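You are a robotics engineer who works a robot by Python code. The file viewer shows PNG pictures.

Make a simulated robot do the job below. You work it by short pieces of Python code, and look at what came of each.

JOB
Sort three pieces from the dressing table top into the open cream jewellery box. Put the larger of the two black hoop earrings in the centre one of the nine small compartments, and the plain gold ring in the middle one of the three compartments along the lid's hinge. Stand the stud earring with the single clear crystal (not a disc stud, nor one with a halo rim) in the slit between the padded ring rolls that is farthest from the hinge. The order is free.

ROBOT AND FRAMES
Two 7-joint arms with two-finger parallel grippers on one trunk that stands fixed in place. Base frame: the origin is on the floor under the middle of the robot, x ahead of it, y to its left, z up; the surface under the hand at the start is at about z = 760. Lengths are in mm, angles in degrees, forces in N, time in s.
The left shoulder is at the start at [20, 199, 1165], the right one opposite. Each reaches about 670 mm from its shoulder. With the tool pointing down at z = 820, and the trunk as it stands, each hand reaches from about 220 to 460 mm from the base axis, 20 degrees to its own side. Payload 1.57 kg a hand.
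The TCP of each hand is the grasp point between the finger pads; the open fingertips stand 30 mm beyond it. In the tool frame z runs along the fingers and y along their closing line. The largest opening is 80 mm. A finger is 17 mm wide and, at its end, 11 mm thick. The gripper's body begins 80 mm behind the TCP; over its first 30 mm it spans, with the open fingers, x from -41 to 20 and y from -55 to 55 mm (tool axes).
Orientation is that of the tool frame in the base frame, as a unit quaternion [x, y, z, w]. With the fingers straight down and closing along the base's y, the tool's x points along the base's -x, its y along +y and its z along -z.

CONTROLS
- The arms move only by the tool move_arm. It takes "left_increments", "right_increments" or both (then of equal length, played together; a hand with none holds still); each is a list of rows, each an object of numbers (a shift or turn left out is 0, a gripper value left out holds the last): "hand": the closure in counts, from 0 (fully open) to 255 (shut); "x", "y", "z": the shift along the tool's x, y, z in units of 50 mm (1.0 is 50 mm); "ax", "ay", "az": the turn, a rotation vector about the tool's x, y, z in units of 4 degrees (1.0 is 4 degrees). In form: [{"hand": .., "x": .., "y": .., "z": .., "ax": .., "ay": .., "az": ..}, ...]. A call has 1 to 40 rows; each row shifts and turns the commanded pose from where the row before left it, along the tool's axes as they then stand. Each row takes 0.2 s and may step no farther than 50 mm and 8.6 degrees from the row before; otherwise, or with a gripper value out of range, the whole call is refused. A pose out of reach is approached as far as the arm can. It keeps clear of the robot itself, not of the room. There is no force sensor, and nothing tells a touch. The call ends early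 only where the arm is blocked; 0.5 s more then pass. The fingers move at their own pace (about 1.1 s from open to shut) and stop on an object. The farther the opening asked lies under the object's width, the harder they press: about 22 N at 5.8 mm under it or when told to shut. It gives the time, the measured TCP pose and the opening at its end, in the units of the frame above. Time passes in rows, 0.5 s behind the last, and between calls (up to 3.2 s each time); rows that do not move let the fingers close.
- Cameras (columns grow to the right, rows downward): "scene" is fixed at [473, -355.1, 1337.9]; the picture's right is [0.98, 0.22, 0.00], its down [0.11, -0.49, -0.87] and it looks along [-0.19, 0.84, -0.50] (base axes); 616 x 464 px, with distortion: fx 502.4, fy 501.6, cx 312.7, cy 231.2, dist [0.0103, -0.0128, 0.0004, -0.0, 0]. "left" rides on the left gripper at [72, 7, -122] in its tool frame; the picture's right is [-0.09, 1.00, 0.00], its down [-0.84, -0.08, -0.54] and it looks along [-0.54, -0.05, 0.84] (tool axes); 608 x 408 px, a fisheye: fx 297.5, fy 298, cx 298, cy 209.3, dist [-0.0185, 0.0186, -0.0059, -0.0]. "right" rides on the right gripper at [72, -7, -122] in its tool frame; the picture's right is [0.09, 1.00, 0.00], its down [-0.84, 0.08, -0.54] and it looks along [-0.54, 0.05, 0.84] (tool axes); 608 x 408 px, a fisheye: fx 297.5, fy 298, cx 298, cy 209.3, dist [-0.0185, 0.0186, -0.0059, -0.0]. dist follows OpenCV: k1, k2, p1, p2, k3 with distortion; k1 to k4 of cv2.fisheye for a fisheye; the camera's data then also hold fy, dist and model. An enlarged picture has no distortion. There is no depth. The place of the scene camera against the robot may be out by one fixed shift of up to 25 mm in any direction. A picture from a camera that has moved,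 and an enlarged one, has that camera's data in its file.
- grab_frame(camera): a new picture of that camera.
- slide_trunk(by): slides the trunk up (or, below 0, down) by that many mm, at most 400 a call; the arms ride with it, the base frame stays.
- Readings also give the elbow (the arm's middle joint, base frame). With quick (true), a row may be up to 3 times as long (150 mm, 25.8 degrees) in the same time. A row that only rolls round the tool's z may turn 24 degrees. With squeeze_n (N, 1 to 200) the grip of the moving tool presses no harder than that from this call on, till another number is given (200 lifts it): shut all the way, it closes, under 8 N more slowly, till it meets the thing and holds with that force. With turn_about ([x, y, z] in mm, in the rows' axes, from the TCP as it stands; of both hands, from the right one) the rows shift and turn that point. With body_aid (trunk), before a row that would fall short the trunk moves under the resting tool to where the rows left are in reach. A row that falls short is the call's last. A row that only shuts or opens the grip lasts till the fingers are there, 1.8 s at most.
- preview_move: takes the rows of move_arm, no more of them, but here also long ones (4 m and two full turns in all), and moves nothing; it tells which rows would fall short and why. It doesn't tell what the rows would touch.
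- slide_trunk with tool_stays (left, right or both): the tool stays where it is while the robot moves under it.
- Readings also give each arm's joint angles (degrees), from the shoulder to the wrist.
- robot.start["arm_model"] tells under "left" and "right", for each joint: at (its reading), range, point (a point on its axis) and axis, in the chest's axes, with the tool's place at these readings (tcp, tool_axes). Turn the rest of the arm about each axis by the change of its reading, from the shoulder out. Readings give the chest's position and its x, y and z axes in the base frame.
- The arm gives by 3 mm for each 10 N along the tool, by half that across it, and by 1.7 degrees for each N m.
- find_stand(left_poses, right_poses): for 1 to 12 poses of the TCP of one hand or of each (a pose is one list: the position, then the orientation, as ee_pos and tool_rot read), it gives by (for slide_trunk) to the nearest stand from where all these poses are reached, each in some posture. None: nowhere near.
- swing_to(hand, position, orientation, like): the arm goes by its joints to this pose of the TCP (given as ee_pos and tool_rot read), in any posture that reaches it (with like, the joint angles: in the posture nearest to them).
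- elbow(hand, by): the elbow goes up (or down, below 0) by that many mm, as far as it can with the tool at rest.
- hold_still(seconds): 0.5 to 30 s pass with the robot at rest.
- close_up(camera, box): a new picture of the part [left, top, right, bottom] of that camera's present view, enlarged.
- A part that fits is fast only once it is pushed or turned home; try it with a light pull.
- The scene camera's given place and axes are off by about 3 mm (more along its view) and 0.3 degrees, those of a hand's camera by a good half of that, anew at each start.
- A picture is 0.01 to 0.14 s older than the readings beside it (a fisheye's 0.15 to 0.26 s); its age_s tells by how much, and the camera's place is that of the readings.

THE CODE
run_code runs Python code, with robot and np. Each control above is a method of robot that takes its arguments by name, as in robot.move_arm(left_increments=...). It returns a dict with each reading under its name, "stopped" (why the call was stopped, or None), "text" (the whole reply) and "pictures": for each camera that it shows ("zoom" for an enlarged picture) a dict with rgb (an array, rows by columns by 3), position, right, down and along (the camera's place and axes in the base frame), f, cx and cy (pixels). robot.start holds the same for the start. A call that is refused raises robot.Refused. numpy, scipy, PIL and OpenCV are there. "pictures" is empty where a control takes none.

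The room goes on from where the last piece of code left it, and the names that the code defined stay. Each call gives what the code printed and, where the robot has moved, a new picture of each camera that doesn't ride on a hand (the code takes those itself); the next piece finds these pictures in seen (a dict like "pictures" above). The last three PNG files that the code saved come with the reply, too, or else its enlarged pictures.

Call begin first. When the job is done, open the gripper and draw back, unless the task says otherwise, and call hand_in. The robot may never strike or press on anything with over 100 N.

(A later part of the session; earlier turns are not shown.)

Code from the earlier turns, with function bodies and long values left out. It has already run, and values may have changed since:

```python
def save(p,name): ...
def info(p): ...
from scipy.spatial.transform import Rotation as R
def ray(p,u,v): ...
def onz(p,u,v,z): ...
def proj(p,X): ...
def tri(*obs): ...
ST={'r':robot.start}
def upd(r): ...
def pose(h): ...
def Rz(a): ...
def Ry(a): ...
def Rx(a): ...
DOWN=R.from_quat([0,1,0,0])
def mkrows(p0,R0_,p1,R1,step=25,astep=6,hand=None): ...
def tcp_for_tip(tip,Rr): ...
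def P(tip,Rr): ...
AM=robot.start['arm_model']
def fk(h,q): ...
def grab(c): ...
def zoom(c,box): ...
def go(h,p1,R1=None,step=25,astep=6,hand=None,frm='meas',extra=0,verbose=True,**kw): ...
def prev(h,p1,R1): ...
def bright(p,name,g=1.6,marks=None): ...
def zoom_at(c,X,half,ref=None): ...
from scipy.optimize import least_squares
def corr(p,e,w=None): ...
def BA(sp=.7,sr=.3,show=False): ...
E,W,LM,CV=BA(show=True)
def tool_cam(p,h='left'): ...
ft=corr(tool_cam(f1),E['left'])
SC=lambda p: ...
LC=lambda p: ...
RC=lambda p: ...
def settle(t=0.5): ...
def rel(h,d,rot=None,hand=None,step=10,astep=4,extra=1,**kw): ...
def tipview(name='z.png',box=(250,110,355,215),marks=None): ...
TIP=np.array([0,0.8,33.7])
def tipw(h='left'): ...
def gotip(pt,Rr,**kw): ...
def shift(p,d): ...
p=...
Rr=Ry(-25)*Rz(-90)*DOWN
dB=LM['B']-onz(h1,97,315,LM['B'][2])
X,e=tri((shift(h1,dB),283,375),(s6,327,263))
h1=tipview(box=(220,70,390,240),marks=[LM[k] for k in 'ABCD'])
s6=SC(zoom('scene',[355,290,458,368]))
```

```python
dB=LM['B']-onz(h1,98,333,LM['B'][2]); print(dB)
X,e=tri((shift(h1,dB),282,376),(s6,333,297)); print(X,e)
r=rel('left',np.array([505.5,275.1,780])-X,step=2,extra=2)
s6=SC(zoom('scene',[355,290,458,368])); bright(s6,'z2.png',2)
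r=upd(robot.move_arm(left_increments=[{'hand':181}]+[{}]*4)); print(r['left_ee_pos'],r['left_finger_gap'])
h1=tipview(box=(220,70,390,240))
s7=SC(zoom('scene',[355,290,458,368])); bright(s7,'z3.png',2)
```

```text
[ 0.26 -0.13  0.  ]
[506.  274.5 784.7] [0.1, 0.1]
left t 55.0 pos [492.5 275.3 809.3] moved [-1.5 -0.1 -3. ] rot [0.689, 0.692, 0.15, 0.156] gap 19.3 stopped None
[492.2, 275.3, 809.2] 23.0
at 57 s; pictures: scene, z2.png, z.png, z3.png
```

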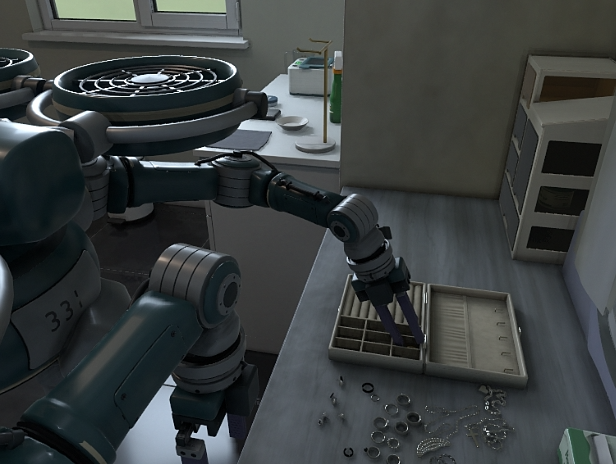

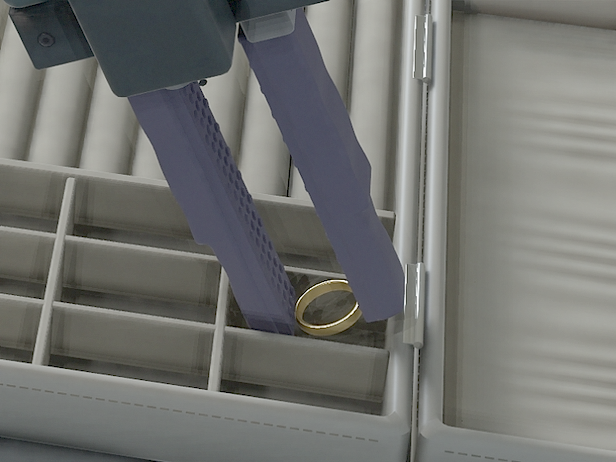

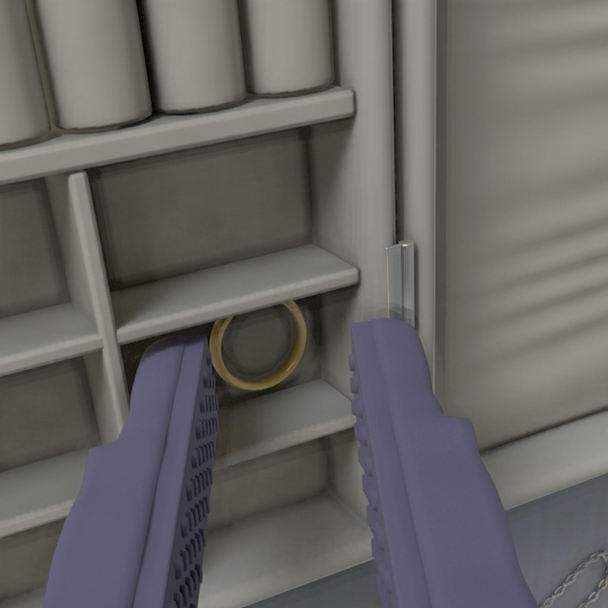

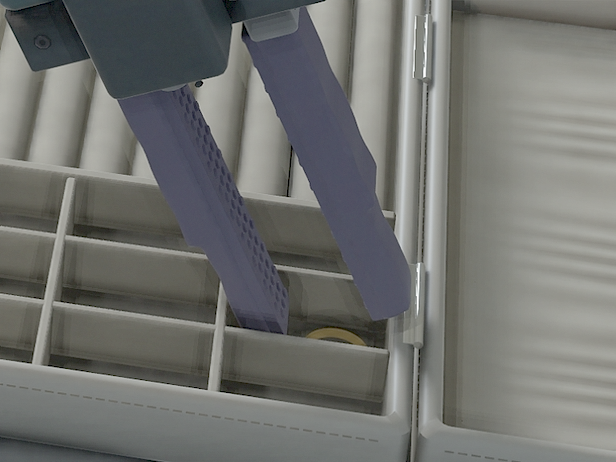

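```python
r=rel('left',[-5,0,35],step=7)
Rh=Rz(-60)*DOWN
prev('left',np.array([448.6,182.4,785])-Rh.apply(TIP),Rh)
r=gotip([448.6,182.4,812],Rh,step=15,astep=5,hand=168)
r=gotip([448.6,182.4,785],Rh,step=10); r=settle(1)
print(tipw())
h1=tipview(box=(220,90,390,260),marks=[LM[k] for k in 'HsK'])
s6=SC(zoom('scene',[320,345,423,423])); bright(s6,'z2.png',2,marks=[LM[k] for k in 'HsK'])
print(tool_cam(h1)['position'])
```

```text
left t 58.3 pos [488.4 275.6 841.7] moved [-3.8  0.3 32.5] rot [0.689, 0.691, 0.154, 0.158] gap 23.0 stopped None
every row is in reach
left t 60.3 pos [448.6 181.6 847.3] err [ 0.69 -0.4   1.6 ] roterr [ 0.17  0.3  -0.26] gap 27.2 stopped None q [82.7, 23.4, -71.5, 56.4, 75.6, -99.4, -29.5] chest [0.1, 0.1, 1049.7]
left t 61.4 pos [446.8 184.1 817.1] err [-1.11  2.1  -1.6 ] roterr [ 0.2  -0.11  0.25] gap 27.2 stopped None q [78.7, 24.6, -71.9, 58.2, 73.9, -95.7, -28.5] chest [0.1, 0.0, 1049.7]
[447.56 184.42 783.5 ]
[  72.63    4.09 -124.87]
at 62 s; pictures: scene, z.png, z2.png
```

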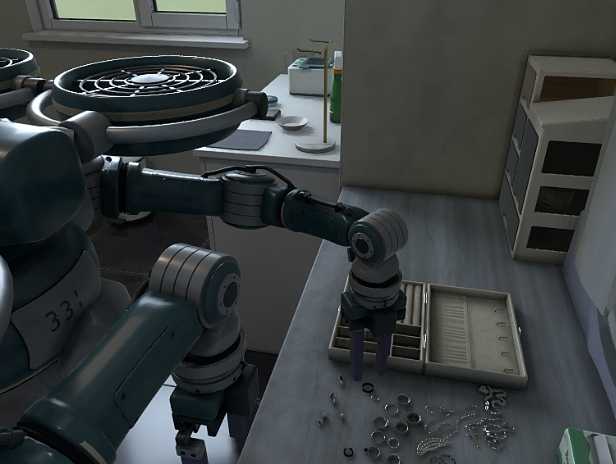

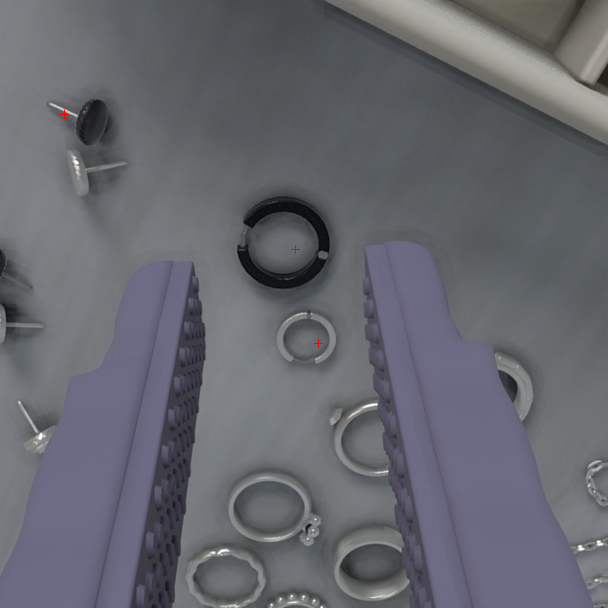

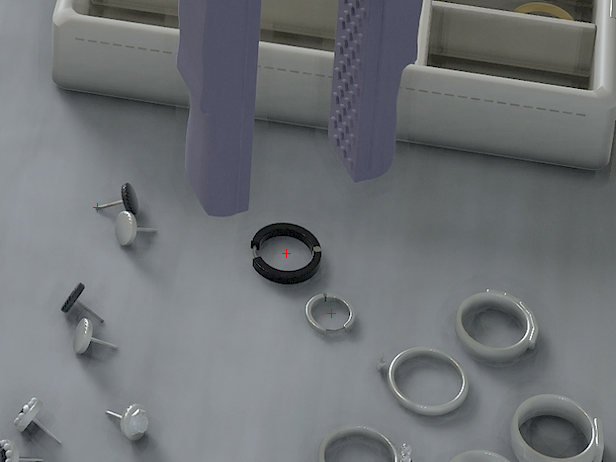

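```python
HE={k:np.array(ft[k],float) for k in ('position','right','down','along')}
def cam_from(p,pos,Rr):
    q=dict(p); q['position']=pos+Rr.apply(HE['position'])
    for k in ('right','down','along'): q[k]=Rr.apply(HE[k])
    return q
def corner(sx,sy,g=None):
    g=ST['r']['left_finger_gap'] if g is None else g
    return np.array([sx*8.45,0.8+sy*(g/2+1.35),33.7])
def fit(handobs,extobs,sp=1.5,sr=0.4):
    p0,R0_=pose('left')
    def res(x):
        pos=p0+x[:3];Rr=R.from_rotvec(np.radians(x[3:]))*R0_;o=list(x[:3]/sp)+list(x[3:]/sr)
        for p,X,uv in handobs: o+=list((proj(cam_from(p,pos,Rr),X)-uv)/1.5)
        for p,Xt,uv in extobs: o+=list((proj(p,pos+Rr.apply(Xt))-uv)/1.5)
        return np.array(o)
    s=least_squares(res,np.zeros(6)); x=s.x
    print('fit',x,'res',s.fun[6:].round(1))
    return p0+x[:3],R.from_rotvec(np.radians(x[3:]))*R0_
pos,Rf=fit([(h1,LM['H'],(283,243)),(h1,LM['s'],(306,338)),(h1,LM['K'],(49,103))],[(s6,corner(-1,-1),(248,210)),(s6,corner(-1,1),(355,181))])
print(pos+Rf.apply(TIP),tipw())
```

```text
fit [ 0.06 -1.27  3.38 -0.23 -0.41  0.5 ] res [-0.1 -0.2 -0.1 -0.6  1.4  1.7  0.1  0.4  1.9  0.9]
[447.86 183.02 786.89] [447.56 184.42 783.5 ]
at 62 s; pictures: none, as the robot has not moved
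```

```python
r=rel('left',np.array([448.6,182.4,762.5])-(pos+Rf.apply(TIP)),step=5,extra=2); r=settle()
h1=tipview(box=(220,90,390,260))
s6=SC(zoom('scene',[320,345,423,423])); bright(s6,'z2.png',2)
print(tool_cam(h1)['position'],tipw())
```

```text
left t 63.9 pos [447.6 182.1 792.2] moved [  0.8  -1.8 -25. ] rot [0.499, 0.867, 0.002, 0.0] gap 27.2 stopped None
[  72.02    5.48 -123.58] [448.42 182.29 758.6 ]
at 64 s; pictures: scene, z.png, z2.png
```

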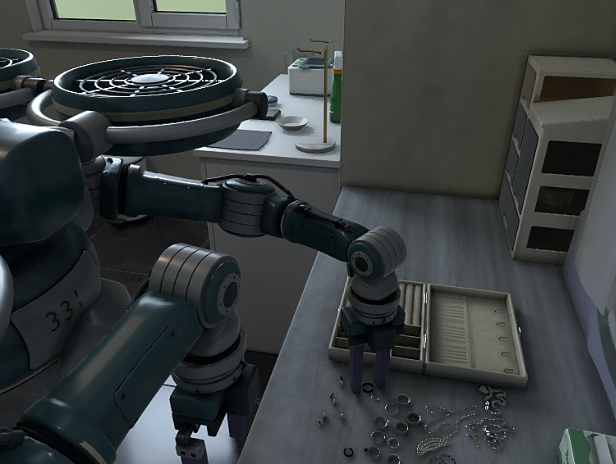

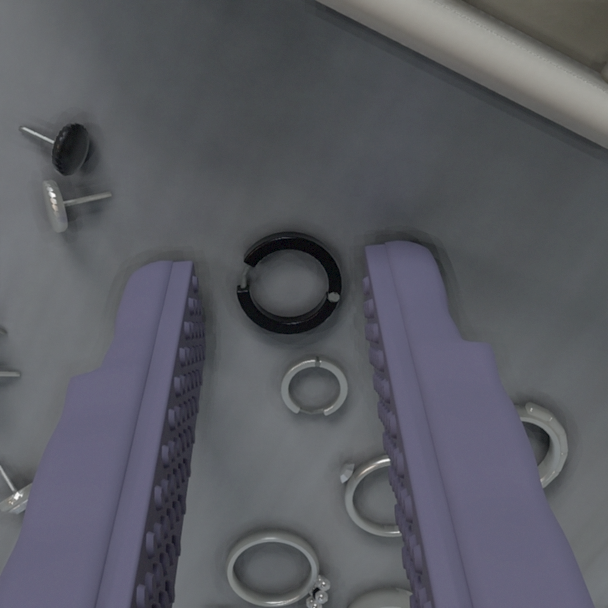

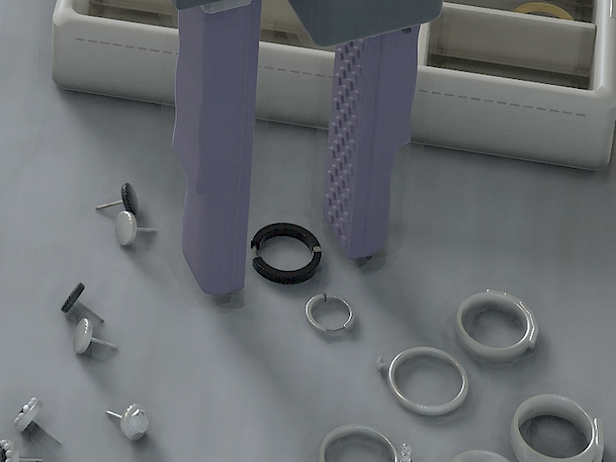

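```python
pos,Rf=fit([(h1,LM['H'],(289,283)),(h1,LM['s'],(314,386)),(h1,LM['K'],(22,127))],[(s6,corner(-1,-1),(243,288)),(s6,corner(-1,1),(350,258))])
T=pos+Rf.apply(TIP);print(T,tipw())
r=rel('left',np.array([448.6,182.4,757.9])-T,step=1.5,extra=3); r=settle()
h1=tipview(box=(220,90,390,260))
s6=SC(zoom('scene',[320,345,423,423])); bright(s6,'z2.png',2)
print(tool_cam(h1)['position'],tipw())
```

```text
fit [-0.01 -1.8   3.62 -0.11 -0.1   0.41] res [-0.6 -0.6 -0.2 -0.2  1.6  1.6  0.5  0.2  1.3  1.3]
[448.46 180.43 762.23] [448.42 182.29 758.6 ]
left t 65.9 pos [448.1 181.9 789.8] moved [ 0.5  0.1 -2.5] rot [0.499, 0.867, 0.001, 0.0] gap 27.2 stopped None
[  71.82    5.44 -121.75] [448.83 182.36 756.1 ]
at 66 s; pictures: scene, z.png, z2.png
```

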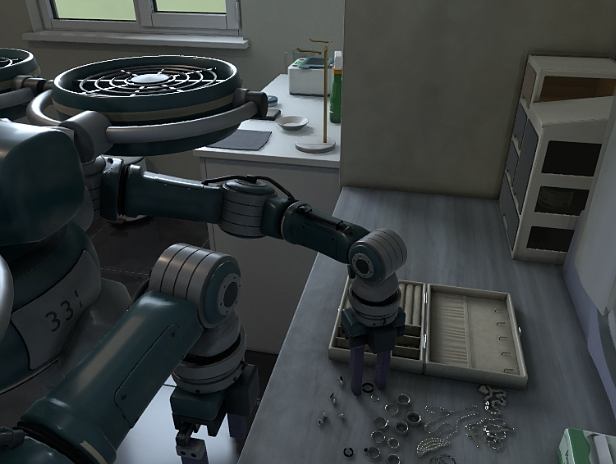

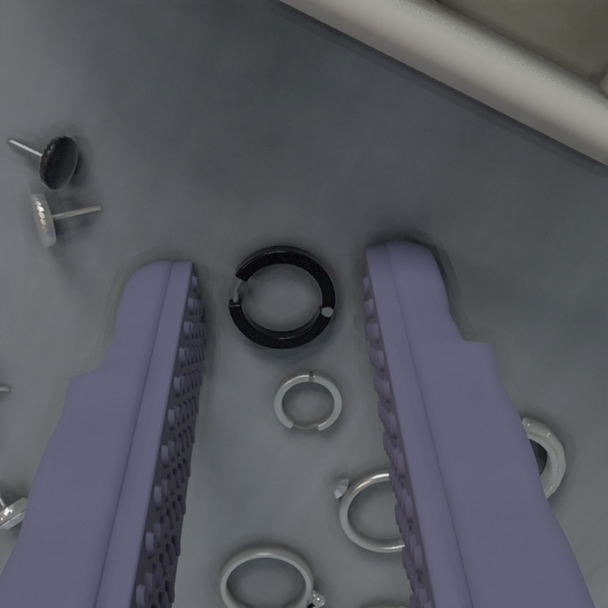

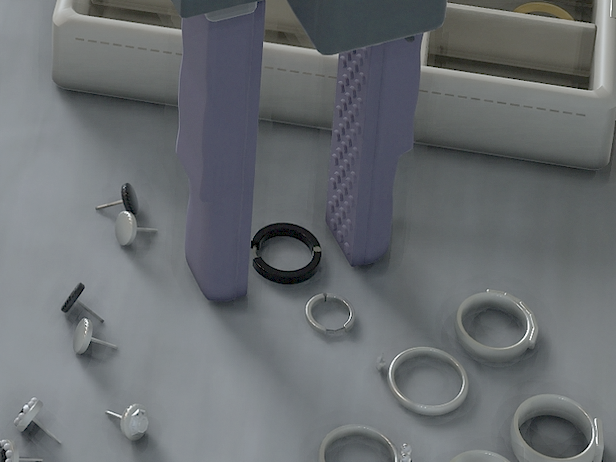

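```python
pos,Rf=fit([(h1,LM['H'],(282,297)),(h1,LM['s'],(308,402)),(h1,LM['K'],(9,140))],[(s6,corner(-1,-1),(247,295)),(s6,corner(-1,1),(351,265))])
T=pos+Rf.apply(TIP);print(T,tipw())
r=rel('left',[0,0,757.7-T[2]],step=1,extra=3); r=settle()
h1=tipview(box=(220,90,390,260))
s6=SC(zoom('scene',[320,345,423,423])); bright(s6,'z2.png',2)
print(tool_cam(h1)['position'],tipw())
```

```text
fit [ 0.35 -0.51  2.22  0.01 -0.1   0.38] res [-0.7 -0.2 -0.4 -0.7  2.1  1.6 -0.3  0.2  2.3  1.4]
[449.23 181.86 758.32] [448.83 182.36 756.1 ]
left t 67.3 pos [448.2 182.2 789.8] moved [0.1 0.3 0. ] rot [0.498, 0.867, 0.0, 0.001] gap 27.5 stopped None
[  72.76    5.06 -122.35] [448.95 182.57 756.1 ]
at 68 s; pictures: scene, z.png, z2.png
```

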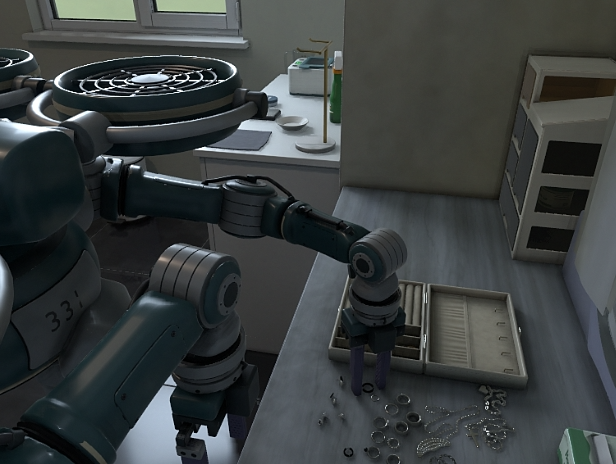

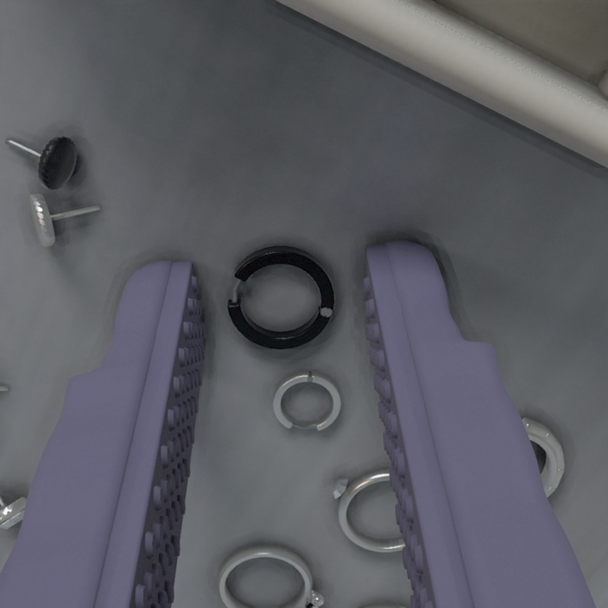

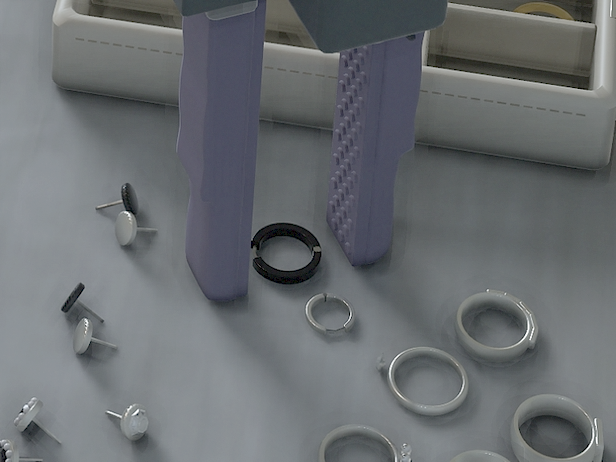

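```python
r=rel('left',[0,0,0.6],extra=1)
r=upd(robot.move_arm(left_increments=[{'hand':255}]+[{}]*5,squeeze_n=10)); print(r['left_ee_pos'],r['left_finger_gap'])
f6=tipview('z2.png')
r=rel('left',[0,0,12],step=4,extra=2)
r=rel('left',[0,0,36],step=10); r=settle()
f7=tipview()
```

```text
left t 68.3 pos [448.2 182.2 789.8] moved [0. 0. 0.] rot [0.498, 0.867, 0.0, 0.001] gap 27.5 stopped None
[448.9, 184.3, 790.3] 17.7
left t 71.4 pos [447.6 184.7 800.6] moved [-1.3  0.4 10.3] rot [0.497, 0.868, -0.001, 0.002] gap 17.8 stopped None
left t 72.7 pos [448.5 183.6 837.8] moved [ 0.9 -1.1 37.2] rot [0.497, 0.868, 0.0, 0.001] gap 17.8 stopped None
at 73 s; pictures: scene, z2.png, z.png
```

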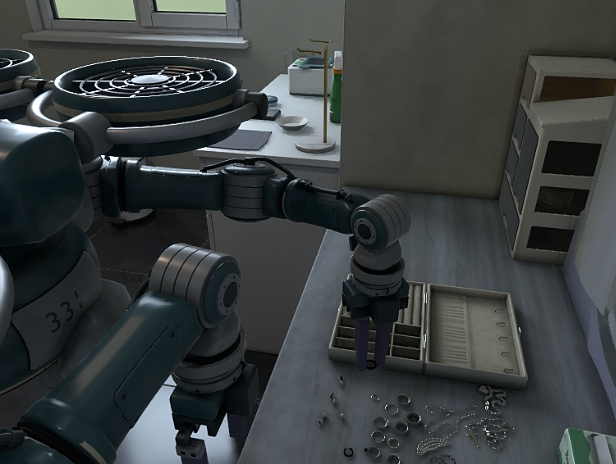

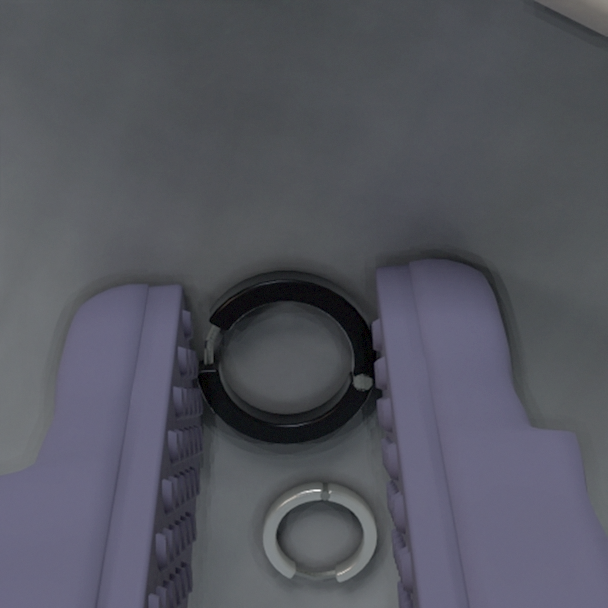

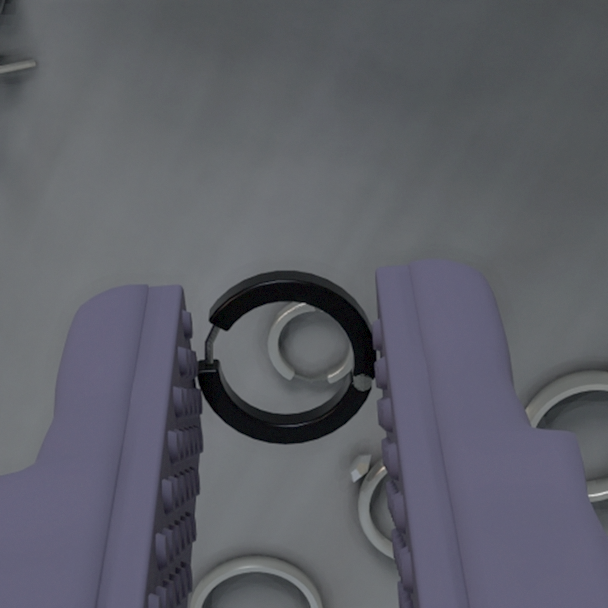

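```python
Rr=Ry(-25)*Rz(-90)*DOWN
prev('left',np.array([460,275,795])-Rr.apply(TIP),Rr)
r=gotip([460,275.3,808],Rr,step=12,astep=4)
r=gotip([460.5,275.3,788],Rr,step=6,astep=3); r=settle(1)
print(tipw())
h1=tipview(box=(220,70,390,240),marks=[LM[k] for k in 'ABCD'])
s6=SC(zoom('scene',[330,290,433,368])); bright(s6,'z2.png',2)
print(tool_cam(h1)['position'])
```

```text
every row is in reach
left t 75.6 pos [444.2 275.1 837. ] err [-0.83 -0.2  -1.2 ] roterr [ 0.17  0.25 -0.38] gap 17.8 stopped None q [73.4, 57.5, -72.2, 96.4, 66.3, -75.0, -51.8] chest [-0.1, 1.2, 1049.9]
left t 76.7 pos [445.8 274.4 819.3] err [ 0.27 -0.9   1.1 ] roterr [ 0.04 -0.4   0.18] gap 17.8 stopped None q [70.8, 57.4, -72.9, 96.0, 64.2, -71.7, -50.6] chest [0.1, 1.0, 1049.9]
[460.98 274.47 789.3 ]
[  72.78    5.76 -121.76]
at 78 s; pictures: scene, z.png, z2.png
```

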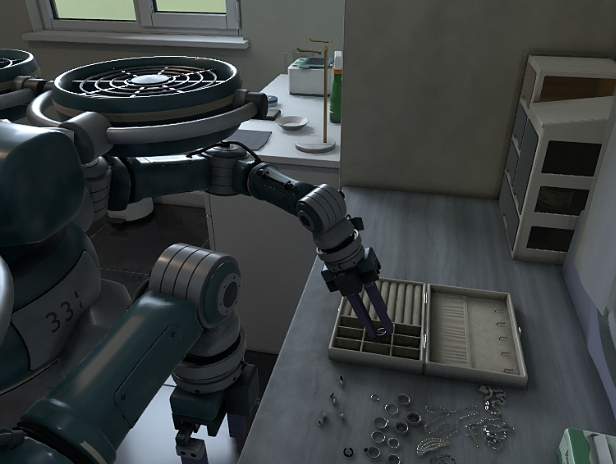

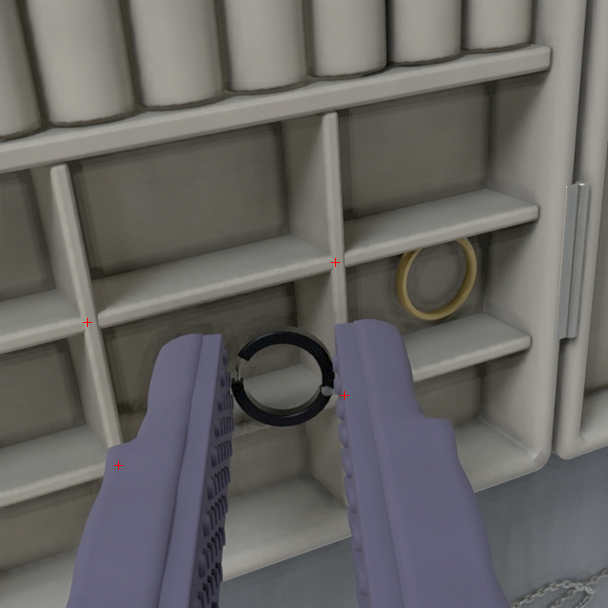

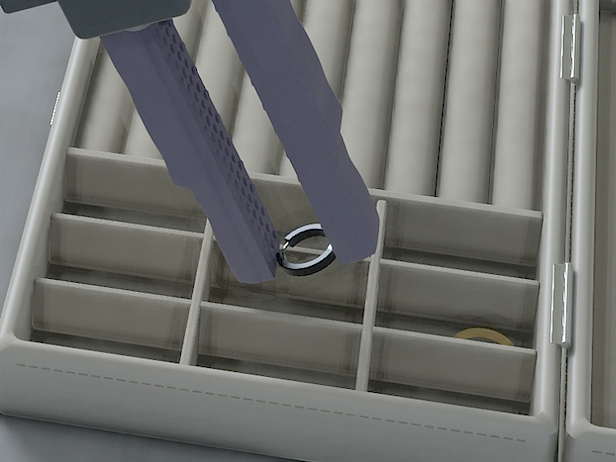

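```python
dB=(LM['B']-onz(h1,339,262,LM['B'][2])+LM['A']-onz(h1,91,321,LM['A'][2]))/2; print(dB)
X,e=tri((shift(h1,dB),283,378),(s6,307,250)); print(X,e)
r=rel('left',np.array([459.3,275.1,778])-X,step=3,extra=3); r=settle()
h1=tipview(box=(220,70,390,240))
s6=SC(zoom('scene',[330,290,433,368])); bright(s6,'z2.png',2)
```

```text
[-0.71  0.06  0.  ]
[457.8 275.1 791.8] [0.2, 0.2]
left t 79.4 pos [446.9 275.1 805.8] moved [  1.1   0.7 -13.6] rot [0.689, 0.691, 0.156, 0.155] gap 17.8 stopped None
at 80 s; pictures: scene, z.png, z2.png
```

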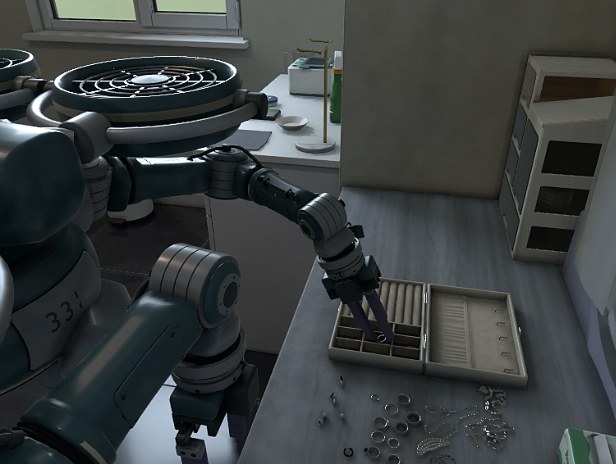

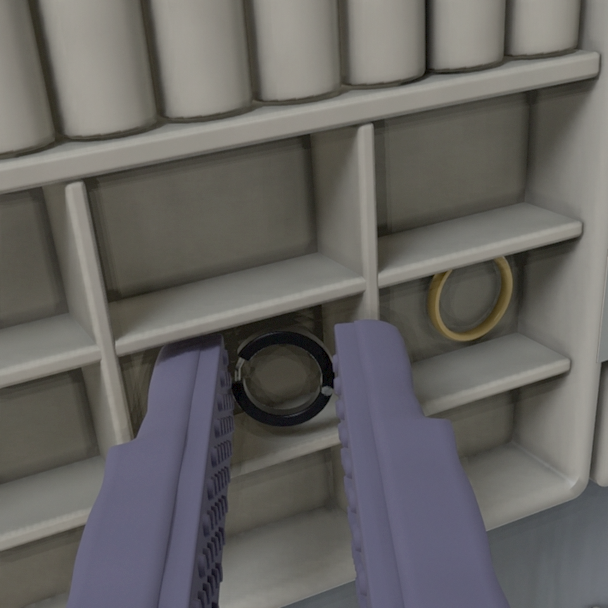

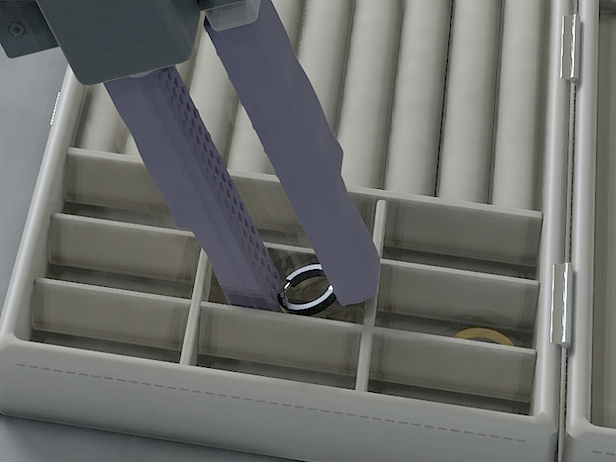

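```python
r=upd(robot.move_arm(left_increments=[{'hand':186}]+[{}]*4)); print(r['left_ee_pos'],r['left_finger_gap'])
h1=tipview('z2.png',box=(220,70,390,240))
r=rel('left',[-6,0,35],step=7); r=settle()
h1=tipview(box=(220,70,390,240))
```

```text
[447.0, 275.0, 806.0] 21.7
left t 83.1 pos [442.8 275.2 840.7] moved [-4.2  0.2 34.7] rot [0.689, 0.691, 0.155, 0.155] gap 21.7 stopped None
at 84 s; pictures: scene, z2.png, z.png
```

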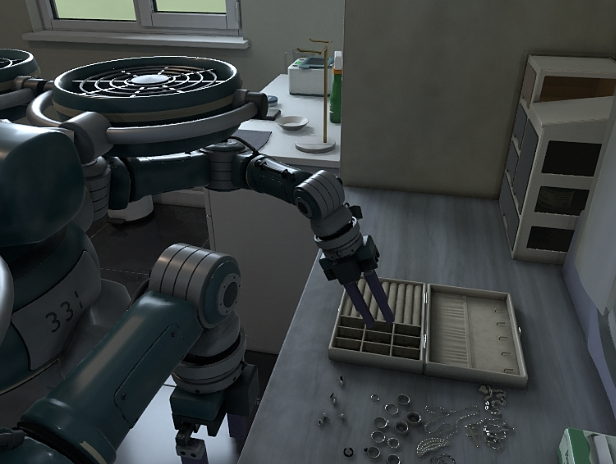

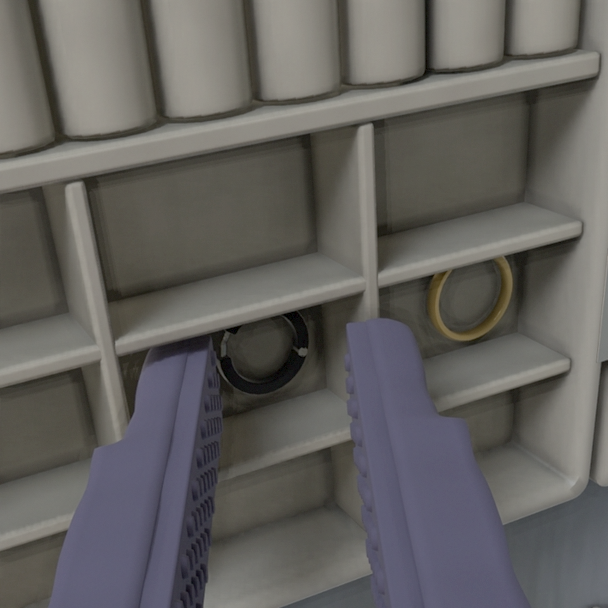

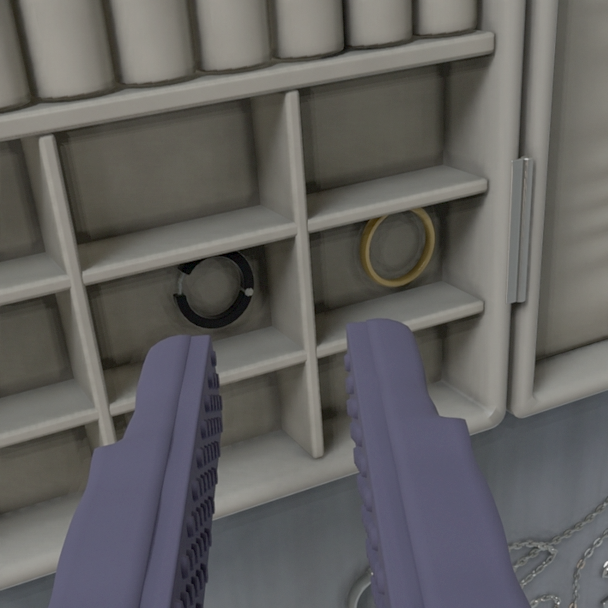

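```python
Rv=Rz(-90)*DOWN
r=gotip([393,325,805],Rv,step=12,astep=4,hand=0,extra=2); r=settle(1)
i0=grab('left'); bright(i0,'left.png')
i1=LC(zoom('left',(230,60,400,230))); bright(i1,'z.png')
i2=LC(zoom('left',(260,70,362,172))); bright(i2,'z2.png')
print(tool_cam(i1)['position'],i1['position'])
```

```text
left t 85.5 pos [391.6 326.7 837.5] err [-0.6  1.7 -1.2] roterr [-0.    0.32  0.08] gap 79.5 stopped None q [78.3, 54.5, -71.6, 77.1, 81.5, -97.3, -69.0] chest [0.1, 1.0, 1049.9]
[  71.      3.76 -122.96] [396.26 397.15 960.63]
at 87 s; pictures: scene, left.png, z.png, z2.png
```

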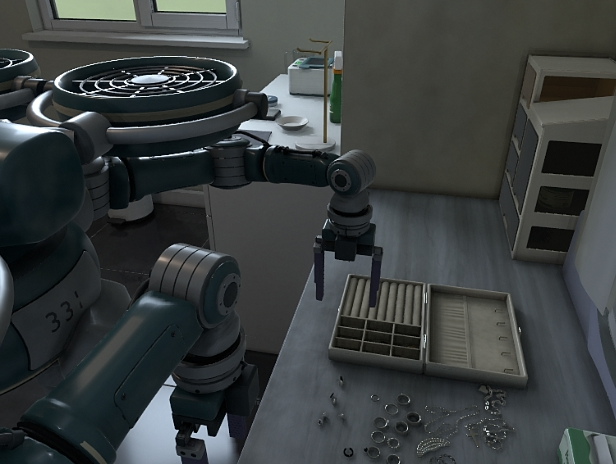

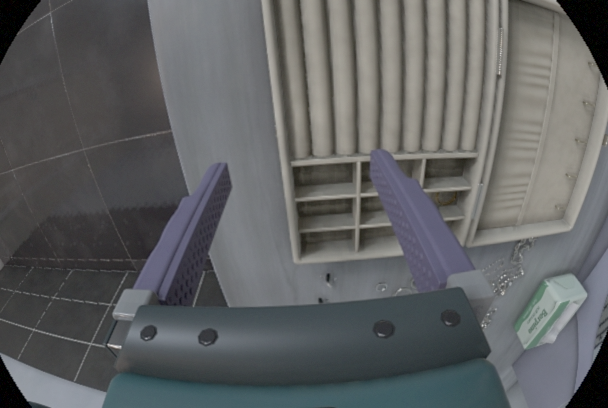

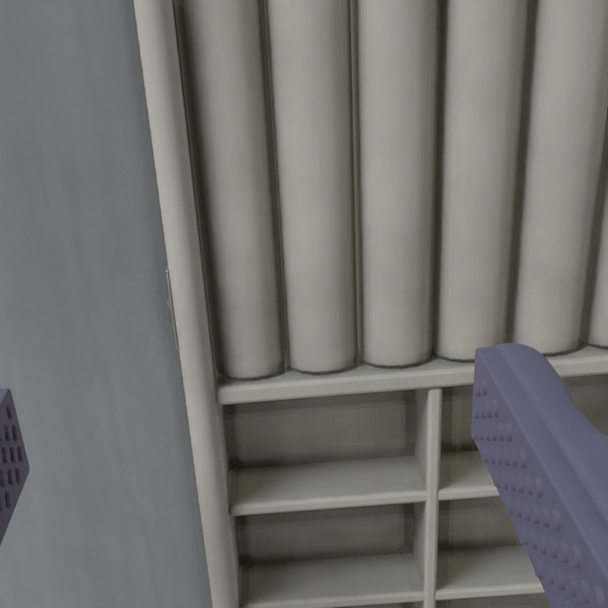

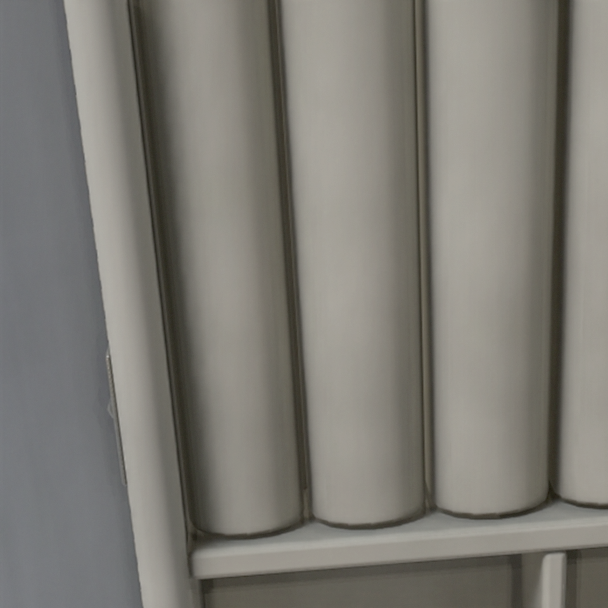

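```python
pos,Rf=fit([(i1,LM['A'],(432,494)),(i1,LM['D'],(428,598))],[])
i1c=cam_from(i1,pos,Rf);i2c=cam_from(i2,pos,Rf)
for z in (768,772): print(z,[onz(i2c,*uv,z) for uv in [(306,490),(278,10),(428,480),(420,10)]])
r=gotip([405,385,803],Rz(70)*DOWN,step=12,astep=6); r=settle(1)
j0=grab('left'); bright(j0,'left.png')
j1=LC(zoom_at('left',[405,430,775],52,j0)); bright(j1,'z.png')
s8=SC(zoom('scene',[325,255,428,333])); bright(s8,'z2.png',2)
```

```text
fit [-1.46 -2.    0.46 -0.12  0.09  0.01] res [-0.9  0.9  0.8 -0.6]
768 [array([399.72, 321.25, 768.  ]), array([400.39, 377.04, 768.  ]), array([415.46, 321.16, 768.  ]), array([415.94, 375.58, 768.  ])]
772 [array([399.68, 322.82, 772.  ]), array([400.34, 377.45, 772.  ]), array([415.09, 322.73, 772.  ]), array([415.56, 376.02, 772.  ])]
left t 92.3 pos [403.5 382.8 837.5] err [-2.25 -1.93  0.8 ] roterr [-0.38 -0.26  0.05] gap 79.5 stopped None q [74.3, 52.1, -61.9, 59.2, 74.1, -97.9, 73.6] chest [-0.0, 0.2, 1056.8]
at 93 s; pictures: scene, left.png, z.png, z2.png
```

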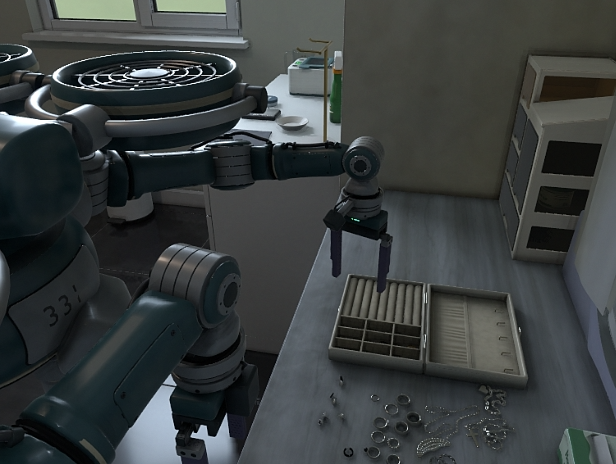

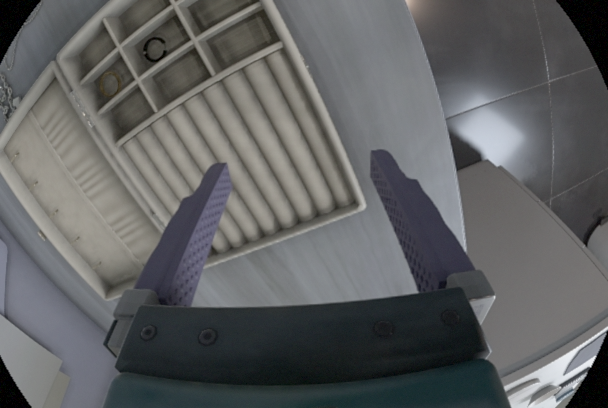

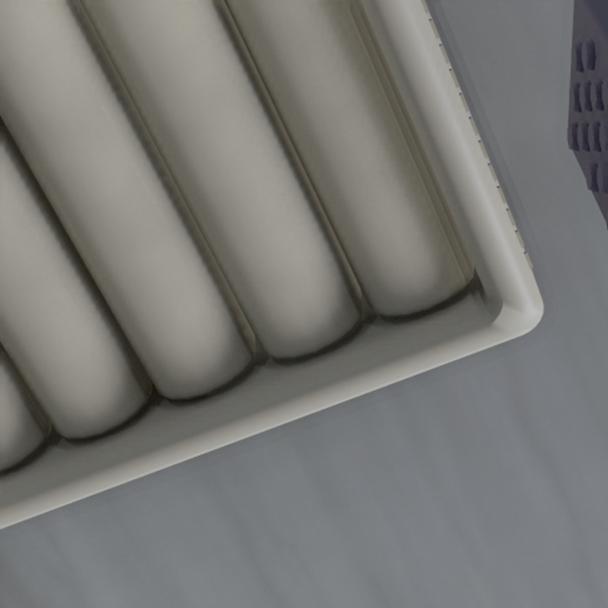

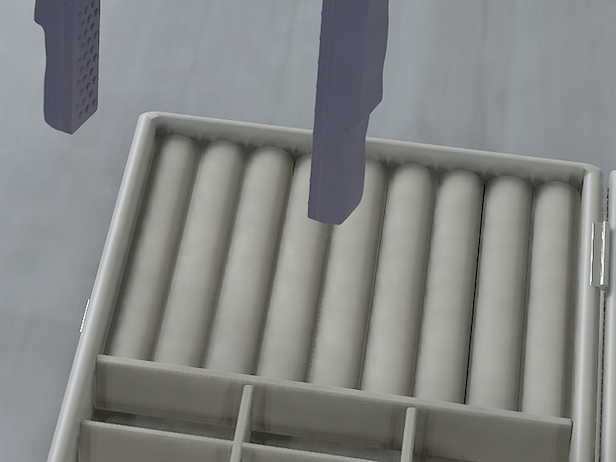

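```python
for n,a,b in [('corner',(515,318),(150,115)),('roll1',(425,308),(178,135)),('roll2',(318,351),(222,141)),('roll3',(210,393),(268,147))]:
    print(n,tri((j1,*a),(s8,*b)))
for y in (433,435,437):
    o,d=ray(s8,222,141);print(y,o+d*(y-o[1])/d[1])
    o,d=ray(j1,365,312);print('cusp',o+d*(y-o[1])/d[1])
r=gotip([405,250,810],Rz(0)*DOWN,step=15,astep=6)
r=gotip([415,122,790],Rz(-30)*DOWN,step=15,astep=6,hand=190); r=settle(1)
k1=tipview()
s9=SC(zoom('scene',[290,375,393,453])); bright(s9,'z2.png',2)
```

```text
corner (array([380.8, 436.8, 784.8]), [0.3, 0.3])
roll1 (array([390.8, 433.2, 780.8]), [0.3, 0.3])
roll2 (array([405.4, 433.5, 780.6]), [0.4, 0.4])
roll3 (array([420.5, 433.4, 780.8]), [0.4, 0.4])
433 [405.07 433.   780.71]
cusp [398.6 433.  777.1]
435 [404.88 435.   779.29]
cusp [399.05 435.   773.89]
437 [404.69 437.   777.86]
cusp [399.5  437.   770.69]
left t 96.1 pos [406.5 250.8 843.6] err [ 1.5  1.6 -0.1] roterr [ 0.11  0.11 -0.34] gap 79.5 stopped None q [74.3, 42.1, -63.4, 78.2, 74.9, -103.0, 31.4] chest [-0.4, -0.2, 1052.6]
left t 98.4 pos [414.3 119.9 823.9] err [-0.3  -1.41  0.2 ] roterr [0.06 0.22 0.2 ] gap 39.2 stopped None q [75.5, 20.5, -67.6, 71.5, 71.4, -101.6, 16.7] chest [0.8, 1.1, 1047.5]
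at 99 s; pictures: scene, z.png, z2.png
```

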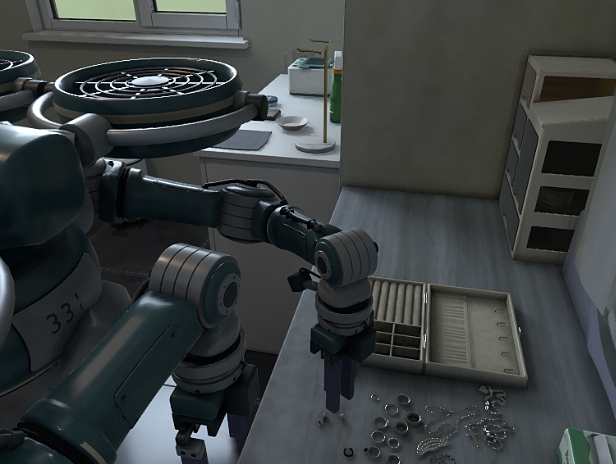

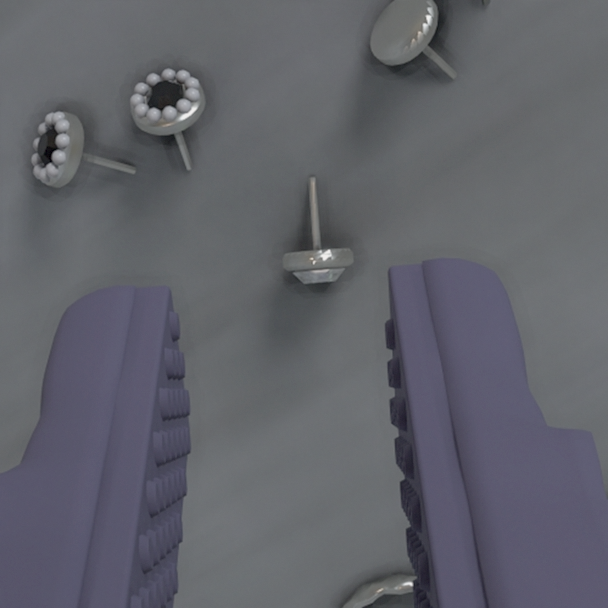

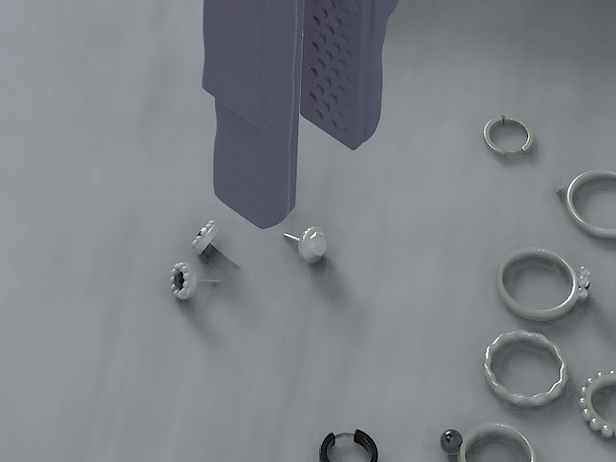

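```python
r=settle(); print(r['left_finger_gap'])
pos,Rf=fit([(k1,LM['T'],(313,177))],[(s9,corner(-1,1),(353,150))])
k1c=cam_from(k1,pos,Rf)
SH,e=tri((k1c,318.5,259),(s9,311.5,244)); print('head',SH,e, 'tip',tri((k1c,313,177),(s9,284,235)))
print('dia',np.linalg.norm(onz(k1c,283,262,762)-onz(k1c,354,256,762)))
SH2=onz(k1c,318.5,259,762.0); v=onz(k1c,313,177,758)-SH2; print(SH2,v,np.linalg.norm(v),np.degrees(np.arctan2(v[1],v[0])))
print('rim dir',onz(k1c,354,256,762)-onz(k1c,283,262,762))
```

```text
20.3
fit [ 0.62 -3.32  2.32 -0.1  -0.59 -0.08] res [ 0.7  0.9  2.2 -0.3]
head [419.6 119.4 761.7] [0.0, 0.0] tip (array([412.1, 123.9, 757.6]), [0.0, 0.0])
dia 8.542598384292528
[419.49 119.47 762.  ] [-7.5   4.52 -4.  ] 9.623316343260575 148.92046938801366
rim dir [4.33 7.36 0.  ]
at 100 s; pictures: scene
```

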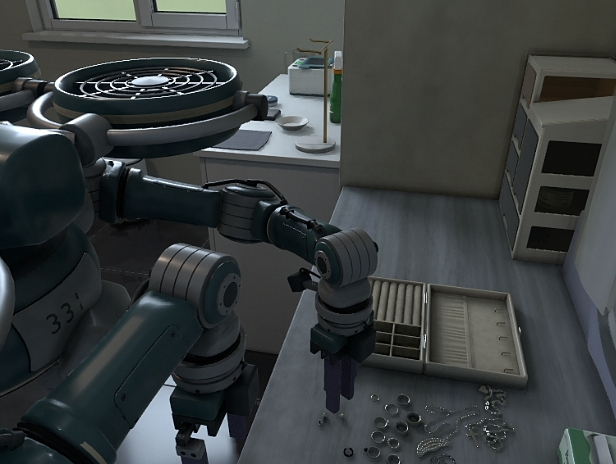

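```python
Rp=Rz(149.2)*Ry(-7)*DOWN; Rq=Rz(180)*Ry(58)*DOWN
GP=np.array([-5.5,0.8,33.7-2.6])   # grip point in tool frame
def tcp_for(gp,Rr): return np.array(gp,float)-Rr.apply(GP)
def path_rows(wps,step=100,astep=30,h='left'):
    p0,R0_=pose(h); rows=[]
    for p1,R1 in wps:
        rows+=mkrows(p0,R0_,p1,R1,step,astep); p0,R0_=np.array(p1,float),R1
    return rows
wps=[([419,120,835],Rz(-120)*DOWN),(tcp_for(SH+[0,0,30],Rp),Rp),(tcp_for(SH,Rp),Rp),(tcp_for(SH+[0,0,60],Rp),Rp),(tcp_for([400,250,830],Rz(180)*Ry(15)*DOWN),Rz(180)*Ry(15)*DOWN),(tcp_for([400,370,820],Rq),Rq),(tcp_for([400,370,778],Rq),Rq)]
rows=path_rows(wps); print(len(rows),[len(path_rows(wps[:i+1])) for i in range(len(wps))])
print(robot.preview_move(left_increments=rows)['text'])
def ik(h,p,Rr,q0,chest=None,w=0.02):
    chest=np.array(ST['r']['chest position']) if chest is None else chest
    rg=np.array(AM[h]['range']);q0=np.clip(q0,rg[:,0]+.1,rg[:,1]-.1)
    def f(q):
        pp,RR,_=fk(h,q); return np.concatenate([pp+chest-p,np.degrees((RR*Rr.inv()).as_rotvec())*4,w*(q-q0)])
    s=least_squares(f,q0,bounds=(rg[:,0],rg[:,1])); return s.x,np.linalg.norm(s.fun[:6])
for q in (np.array([75.5,20.5,-67.6,71.5,71.4,-101.6,-160]),np.array([75.5,20.5,-67.6,71.5,-108.6,101.6,20])):
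    for p1,R1 in wps[1:]:
        q,e=ik('left',p1,R1,q); print(q.round(0),round(e,2),'elbow',(fk('left',q)[2][3]+ST['r']['chest position']).round(0))
    print()
```

```text
15 [4, 8, 9, 10, 12, 14, 15]
left hand would fall short: row 9 (row 9: joint 7 at its end (1 is at the shoulder); short by 6.0 mm and 0.0 degrees; another posture of the arm reaches the last pose; with body_aid the robot looks for a place from which the rows are in reach)
[  87.   11.  -89.   50.   88.  -96. -172.] 0.77 elbow [ 260.  220. 1036.]
[  85.   11.  -93.   49.   90.  -90. -172.] 2.05 elbow [ 260.  219. 1025.]
[  91.   11.  -88.   50.   90.  -99. -172.] 0.55 elbow [ 261.  220. 1052.]
[  87.   58.  -83.  103.   79.  -85. -135.] 0.02 elbow [ 170.  389. 1044.]
[  89.   99. -114.  124.   16.  -26. -109.] 0.05 elbow [   5.  440. 1037.]
[  88.   94. -124.  118.   -9.  -25.  -84.] 0.03 elbow [  26.  440. 1033.]

[  80.    9.  -70.   49. -109.  104.    6.] 0.02 elbow [ 259.  215. 1014.]
[  77.    9.  -72.   47. -110.  100.    5.] 0.0 elbow [ 256.  212. 1000.]
[  83.    9.  -69.   49. -107.  107.    6.] 0.0 elbow [ 260.  214. 1029.]
[  68.   54.  -57.  103. -110.   96.   42.] 0.02 elbow [ 173.  381. 1002.]
[  88.   99. -113.  124. -164.   26.   72.] 0.12 elbow [   5.  440. 1038.]
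[ 119.  100. -147.  118. -164.   23.   67.] 11.69 elbow [   6.  438. 1014.]
at 100 s; pictures: scene
```

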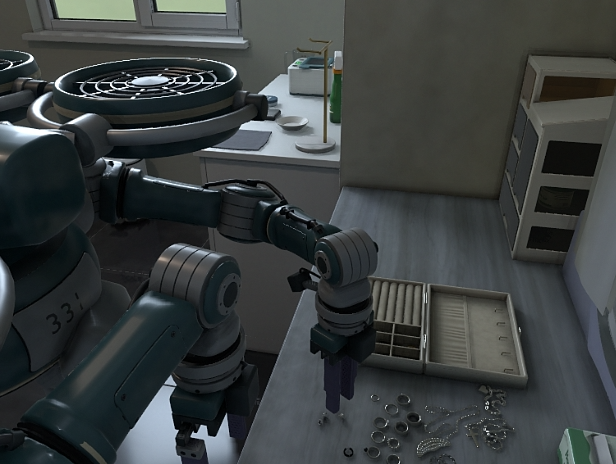

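```python
r=rel('left',[0,0,30],step=15)
r=go('left',[360,220,885],Rz(-30)*DOWN,step=20)
qB,e=ik('left',np.array([360,220,885.]),Rz(150)*DOWN,np.array([75,45,-62,90,-105,105,30.]));print(qB,e)
try:
    r=upd(robot.swing_to(hand='left',position=[360,220,885],orientation=[float(x) for x in (Rz(150)*DOWN).as_quat()],like=[float(x) for x in qB])); print(r['text'])
except robot.Refused as ex: print('refused',ex)
```

```text
left t 100.9 pos [414.9 119.6 854.7] moved [ 0.7 -0.3 30.9] rot [0.258, 0.966, 0.0, -0.002] gap 20.3 stopped None
left t 102.6 pos [359.5 220.8 884.3] err [-0.5  0.8 -0.7] roterr [ 0.05 -0.25  0.2 ] gap 20.3 stopped None q [86.9, 49.0, -73.9, 97.5, 89.7, -103.9, 18.3] chest [0.7, 0.5, 1041.9]
[ 77.82  45.88 -60.23  97.13 -96.3  111.69  17.81] 0.0018188041430743957
time_s: 107.8
left_ee_pos: [360.9, 219.6, 885.6]
left_tool_rot: [0.965, -0.261, 0.0, 0.002]
left_finger_gap: 20.3
left_joint angles: [78.3, 46.3, -61.6, 96.8, -95.9, 110.4, 17.2]
left_elbow: [200.0, 358.7, 1021.8]
right_ee_pos: [321.2, -59.7, 899.7]
right_tool_rot: [0.0, 1.0, 0.0, 0.0]
right_finger_gap: 80.2
right_joint angles: [94.0, 22.5, -80.0, 99.7, -84.4, 100.7, -101.9]
right_elbow: [250.8, -266.4, 1065.8]
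trunk travel left (down, up): [-420.0, 820.0]
chest position: [-0.8, -0.8, 1045.0]
chest axes: [[1.0, 0.0, 0.0], [0.0, 1.0, 0.0], [0.0, 0.0, 1.0]]
at 108 s; pictures: scene
```

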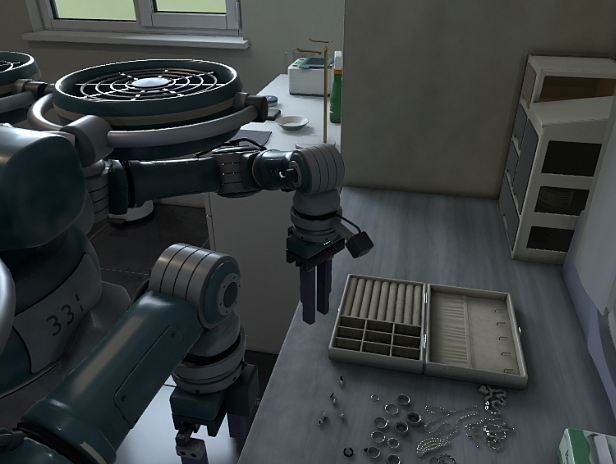

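```python
for yy in (340,370,400):
    wps=[(tcp_for([400,280,840],Rz(180)*Ry(15)*DOWN),Rz(180)*Ry(15)*DOWN),(tcp_for([400,yy,820],Rq),Rq),(tcp_for([400,yy,775],Rq),Rq)]
    print(yy,robot.preview_move(left_increments=path_rows(wps,30,8))['text'])
    for cz in (1045,1000,960):
        q=np.array(ST['r']['left_joint angles'])
        for p1,R1 in wps: q,e=ik('left',p1,R1,q,np.array([0,0,cz]))
        print('  ',cz,q.round(0),round(e,2),'elbow',(fk('left',q)[2][3]+[0,0,cz]).round(0))
```

```text
340 left hand would fall short: row 11, 12, 13 (row 11: joint 5 at its end (1 is at the shoulder); short by 4.0 mm and 2.0 degrees; another posture of the arm reaches the last pose; with body_aid the robot looks for a place from which the rows are in reach)
   1045 [ 119.   97. -147.  123. -164.   29.   70.] 20.8 elbow [  16.  438. 1018.]
   1000 [ 113.   99. -136.  129. -164.   35.   70.] 0.15 elbow [ 10. 438. 975.]
   960 [  77.   99.  -93.  132. -152.   36.   67.] 0.01 elbow [  6. 439. 962.]
370 left hand would fall short: row 13 (row 13: joint 3, 5 at its end (1 is at the shoulder); short by 19.0 mm and 0.0 degrees; another posture of the arm reaches the last pose; with body_aid the robot looks for a place from which the rows are in reach)
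   1045 [ 119.  100. -147.  118. -164.   23.   67.] 11.84 elbow [   6.  437. 1012.]
   1000 [  82.   99. -107.  123. -164.   26.   73.] 0.03 elbow [  5. 439. 994.]
   960 [  82.  103.  -97.  127. -144.   30.   56.] 0.01 elbow [ -7. 438. 961.]
400 left hand would fall short: row 13 (row 13: joint 3, 5 at its end (1 is at the shoulder); short by 5.0 mm and 0.0 degrees; another posture of the arm reaches the last pose; with body_aid the robot looks for a place from which the rows are in reach)
   1045 [ 118.  101. -147.  112. -164.   16.   65.] 3.94 elbow [   2.  436. 1010.]
   1000 [  84.  101. -109.  117. -154.   19.   62.] 0.03 elbow [ -3. 438. 994.]
   960 [  84.  104.  -98.  120. -132.   24.   43.] 0.02 elbow [-15. 437. 960.]
at 108 s; pictures: scene
```

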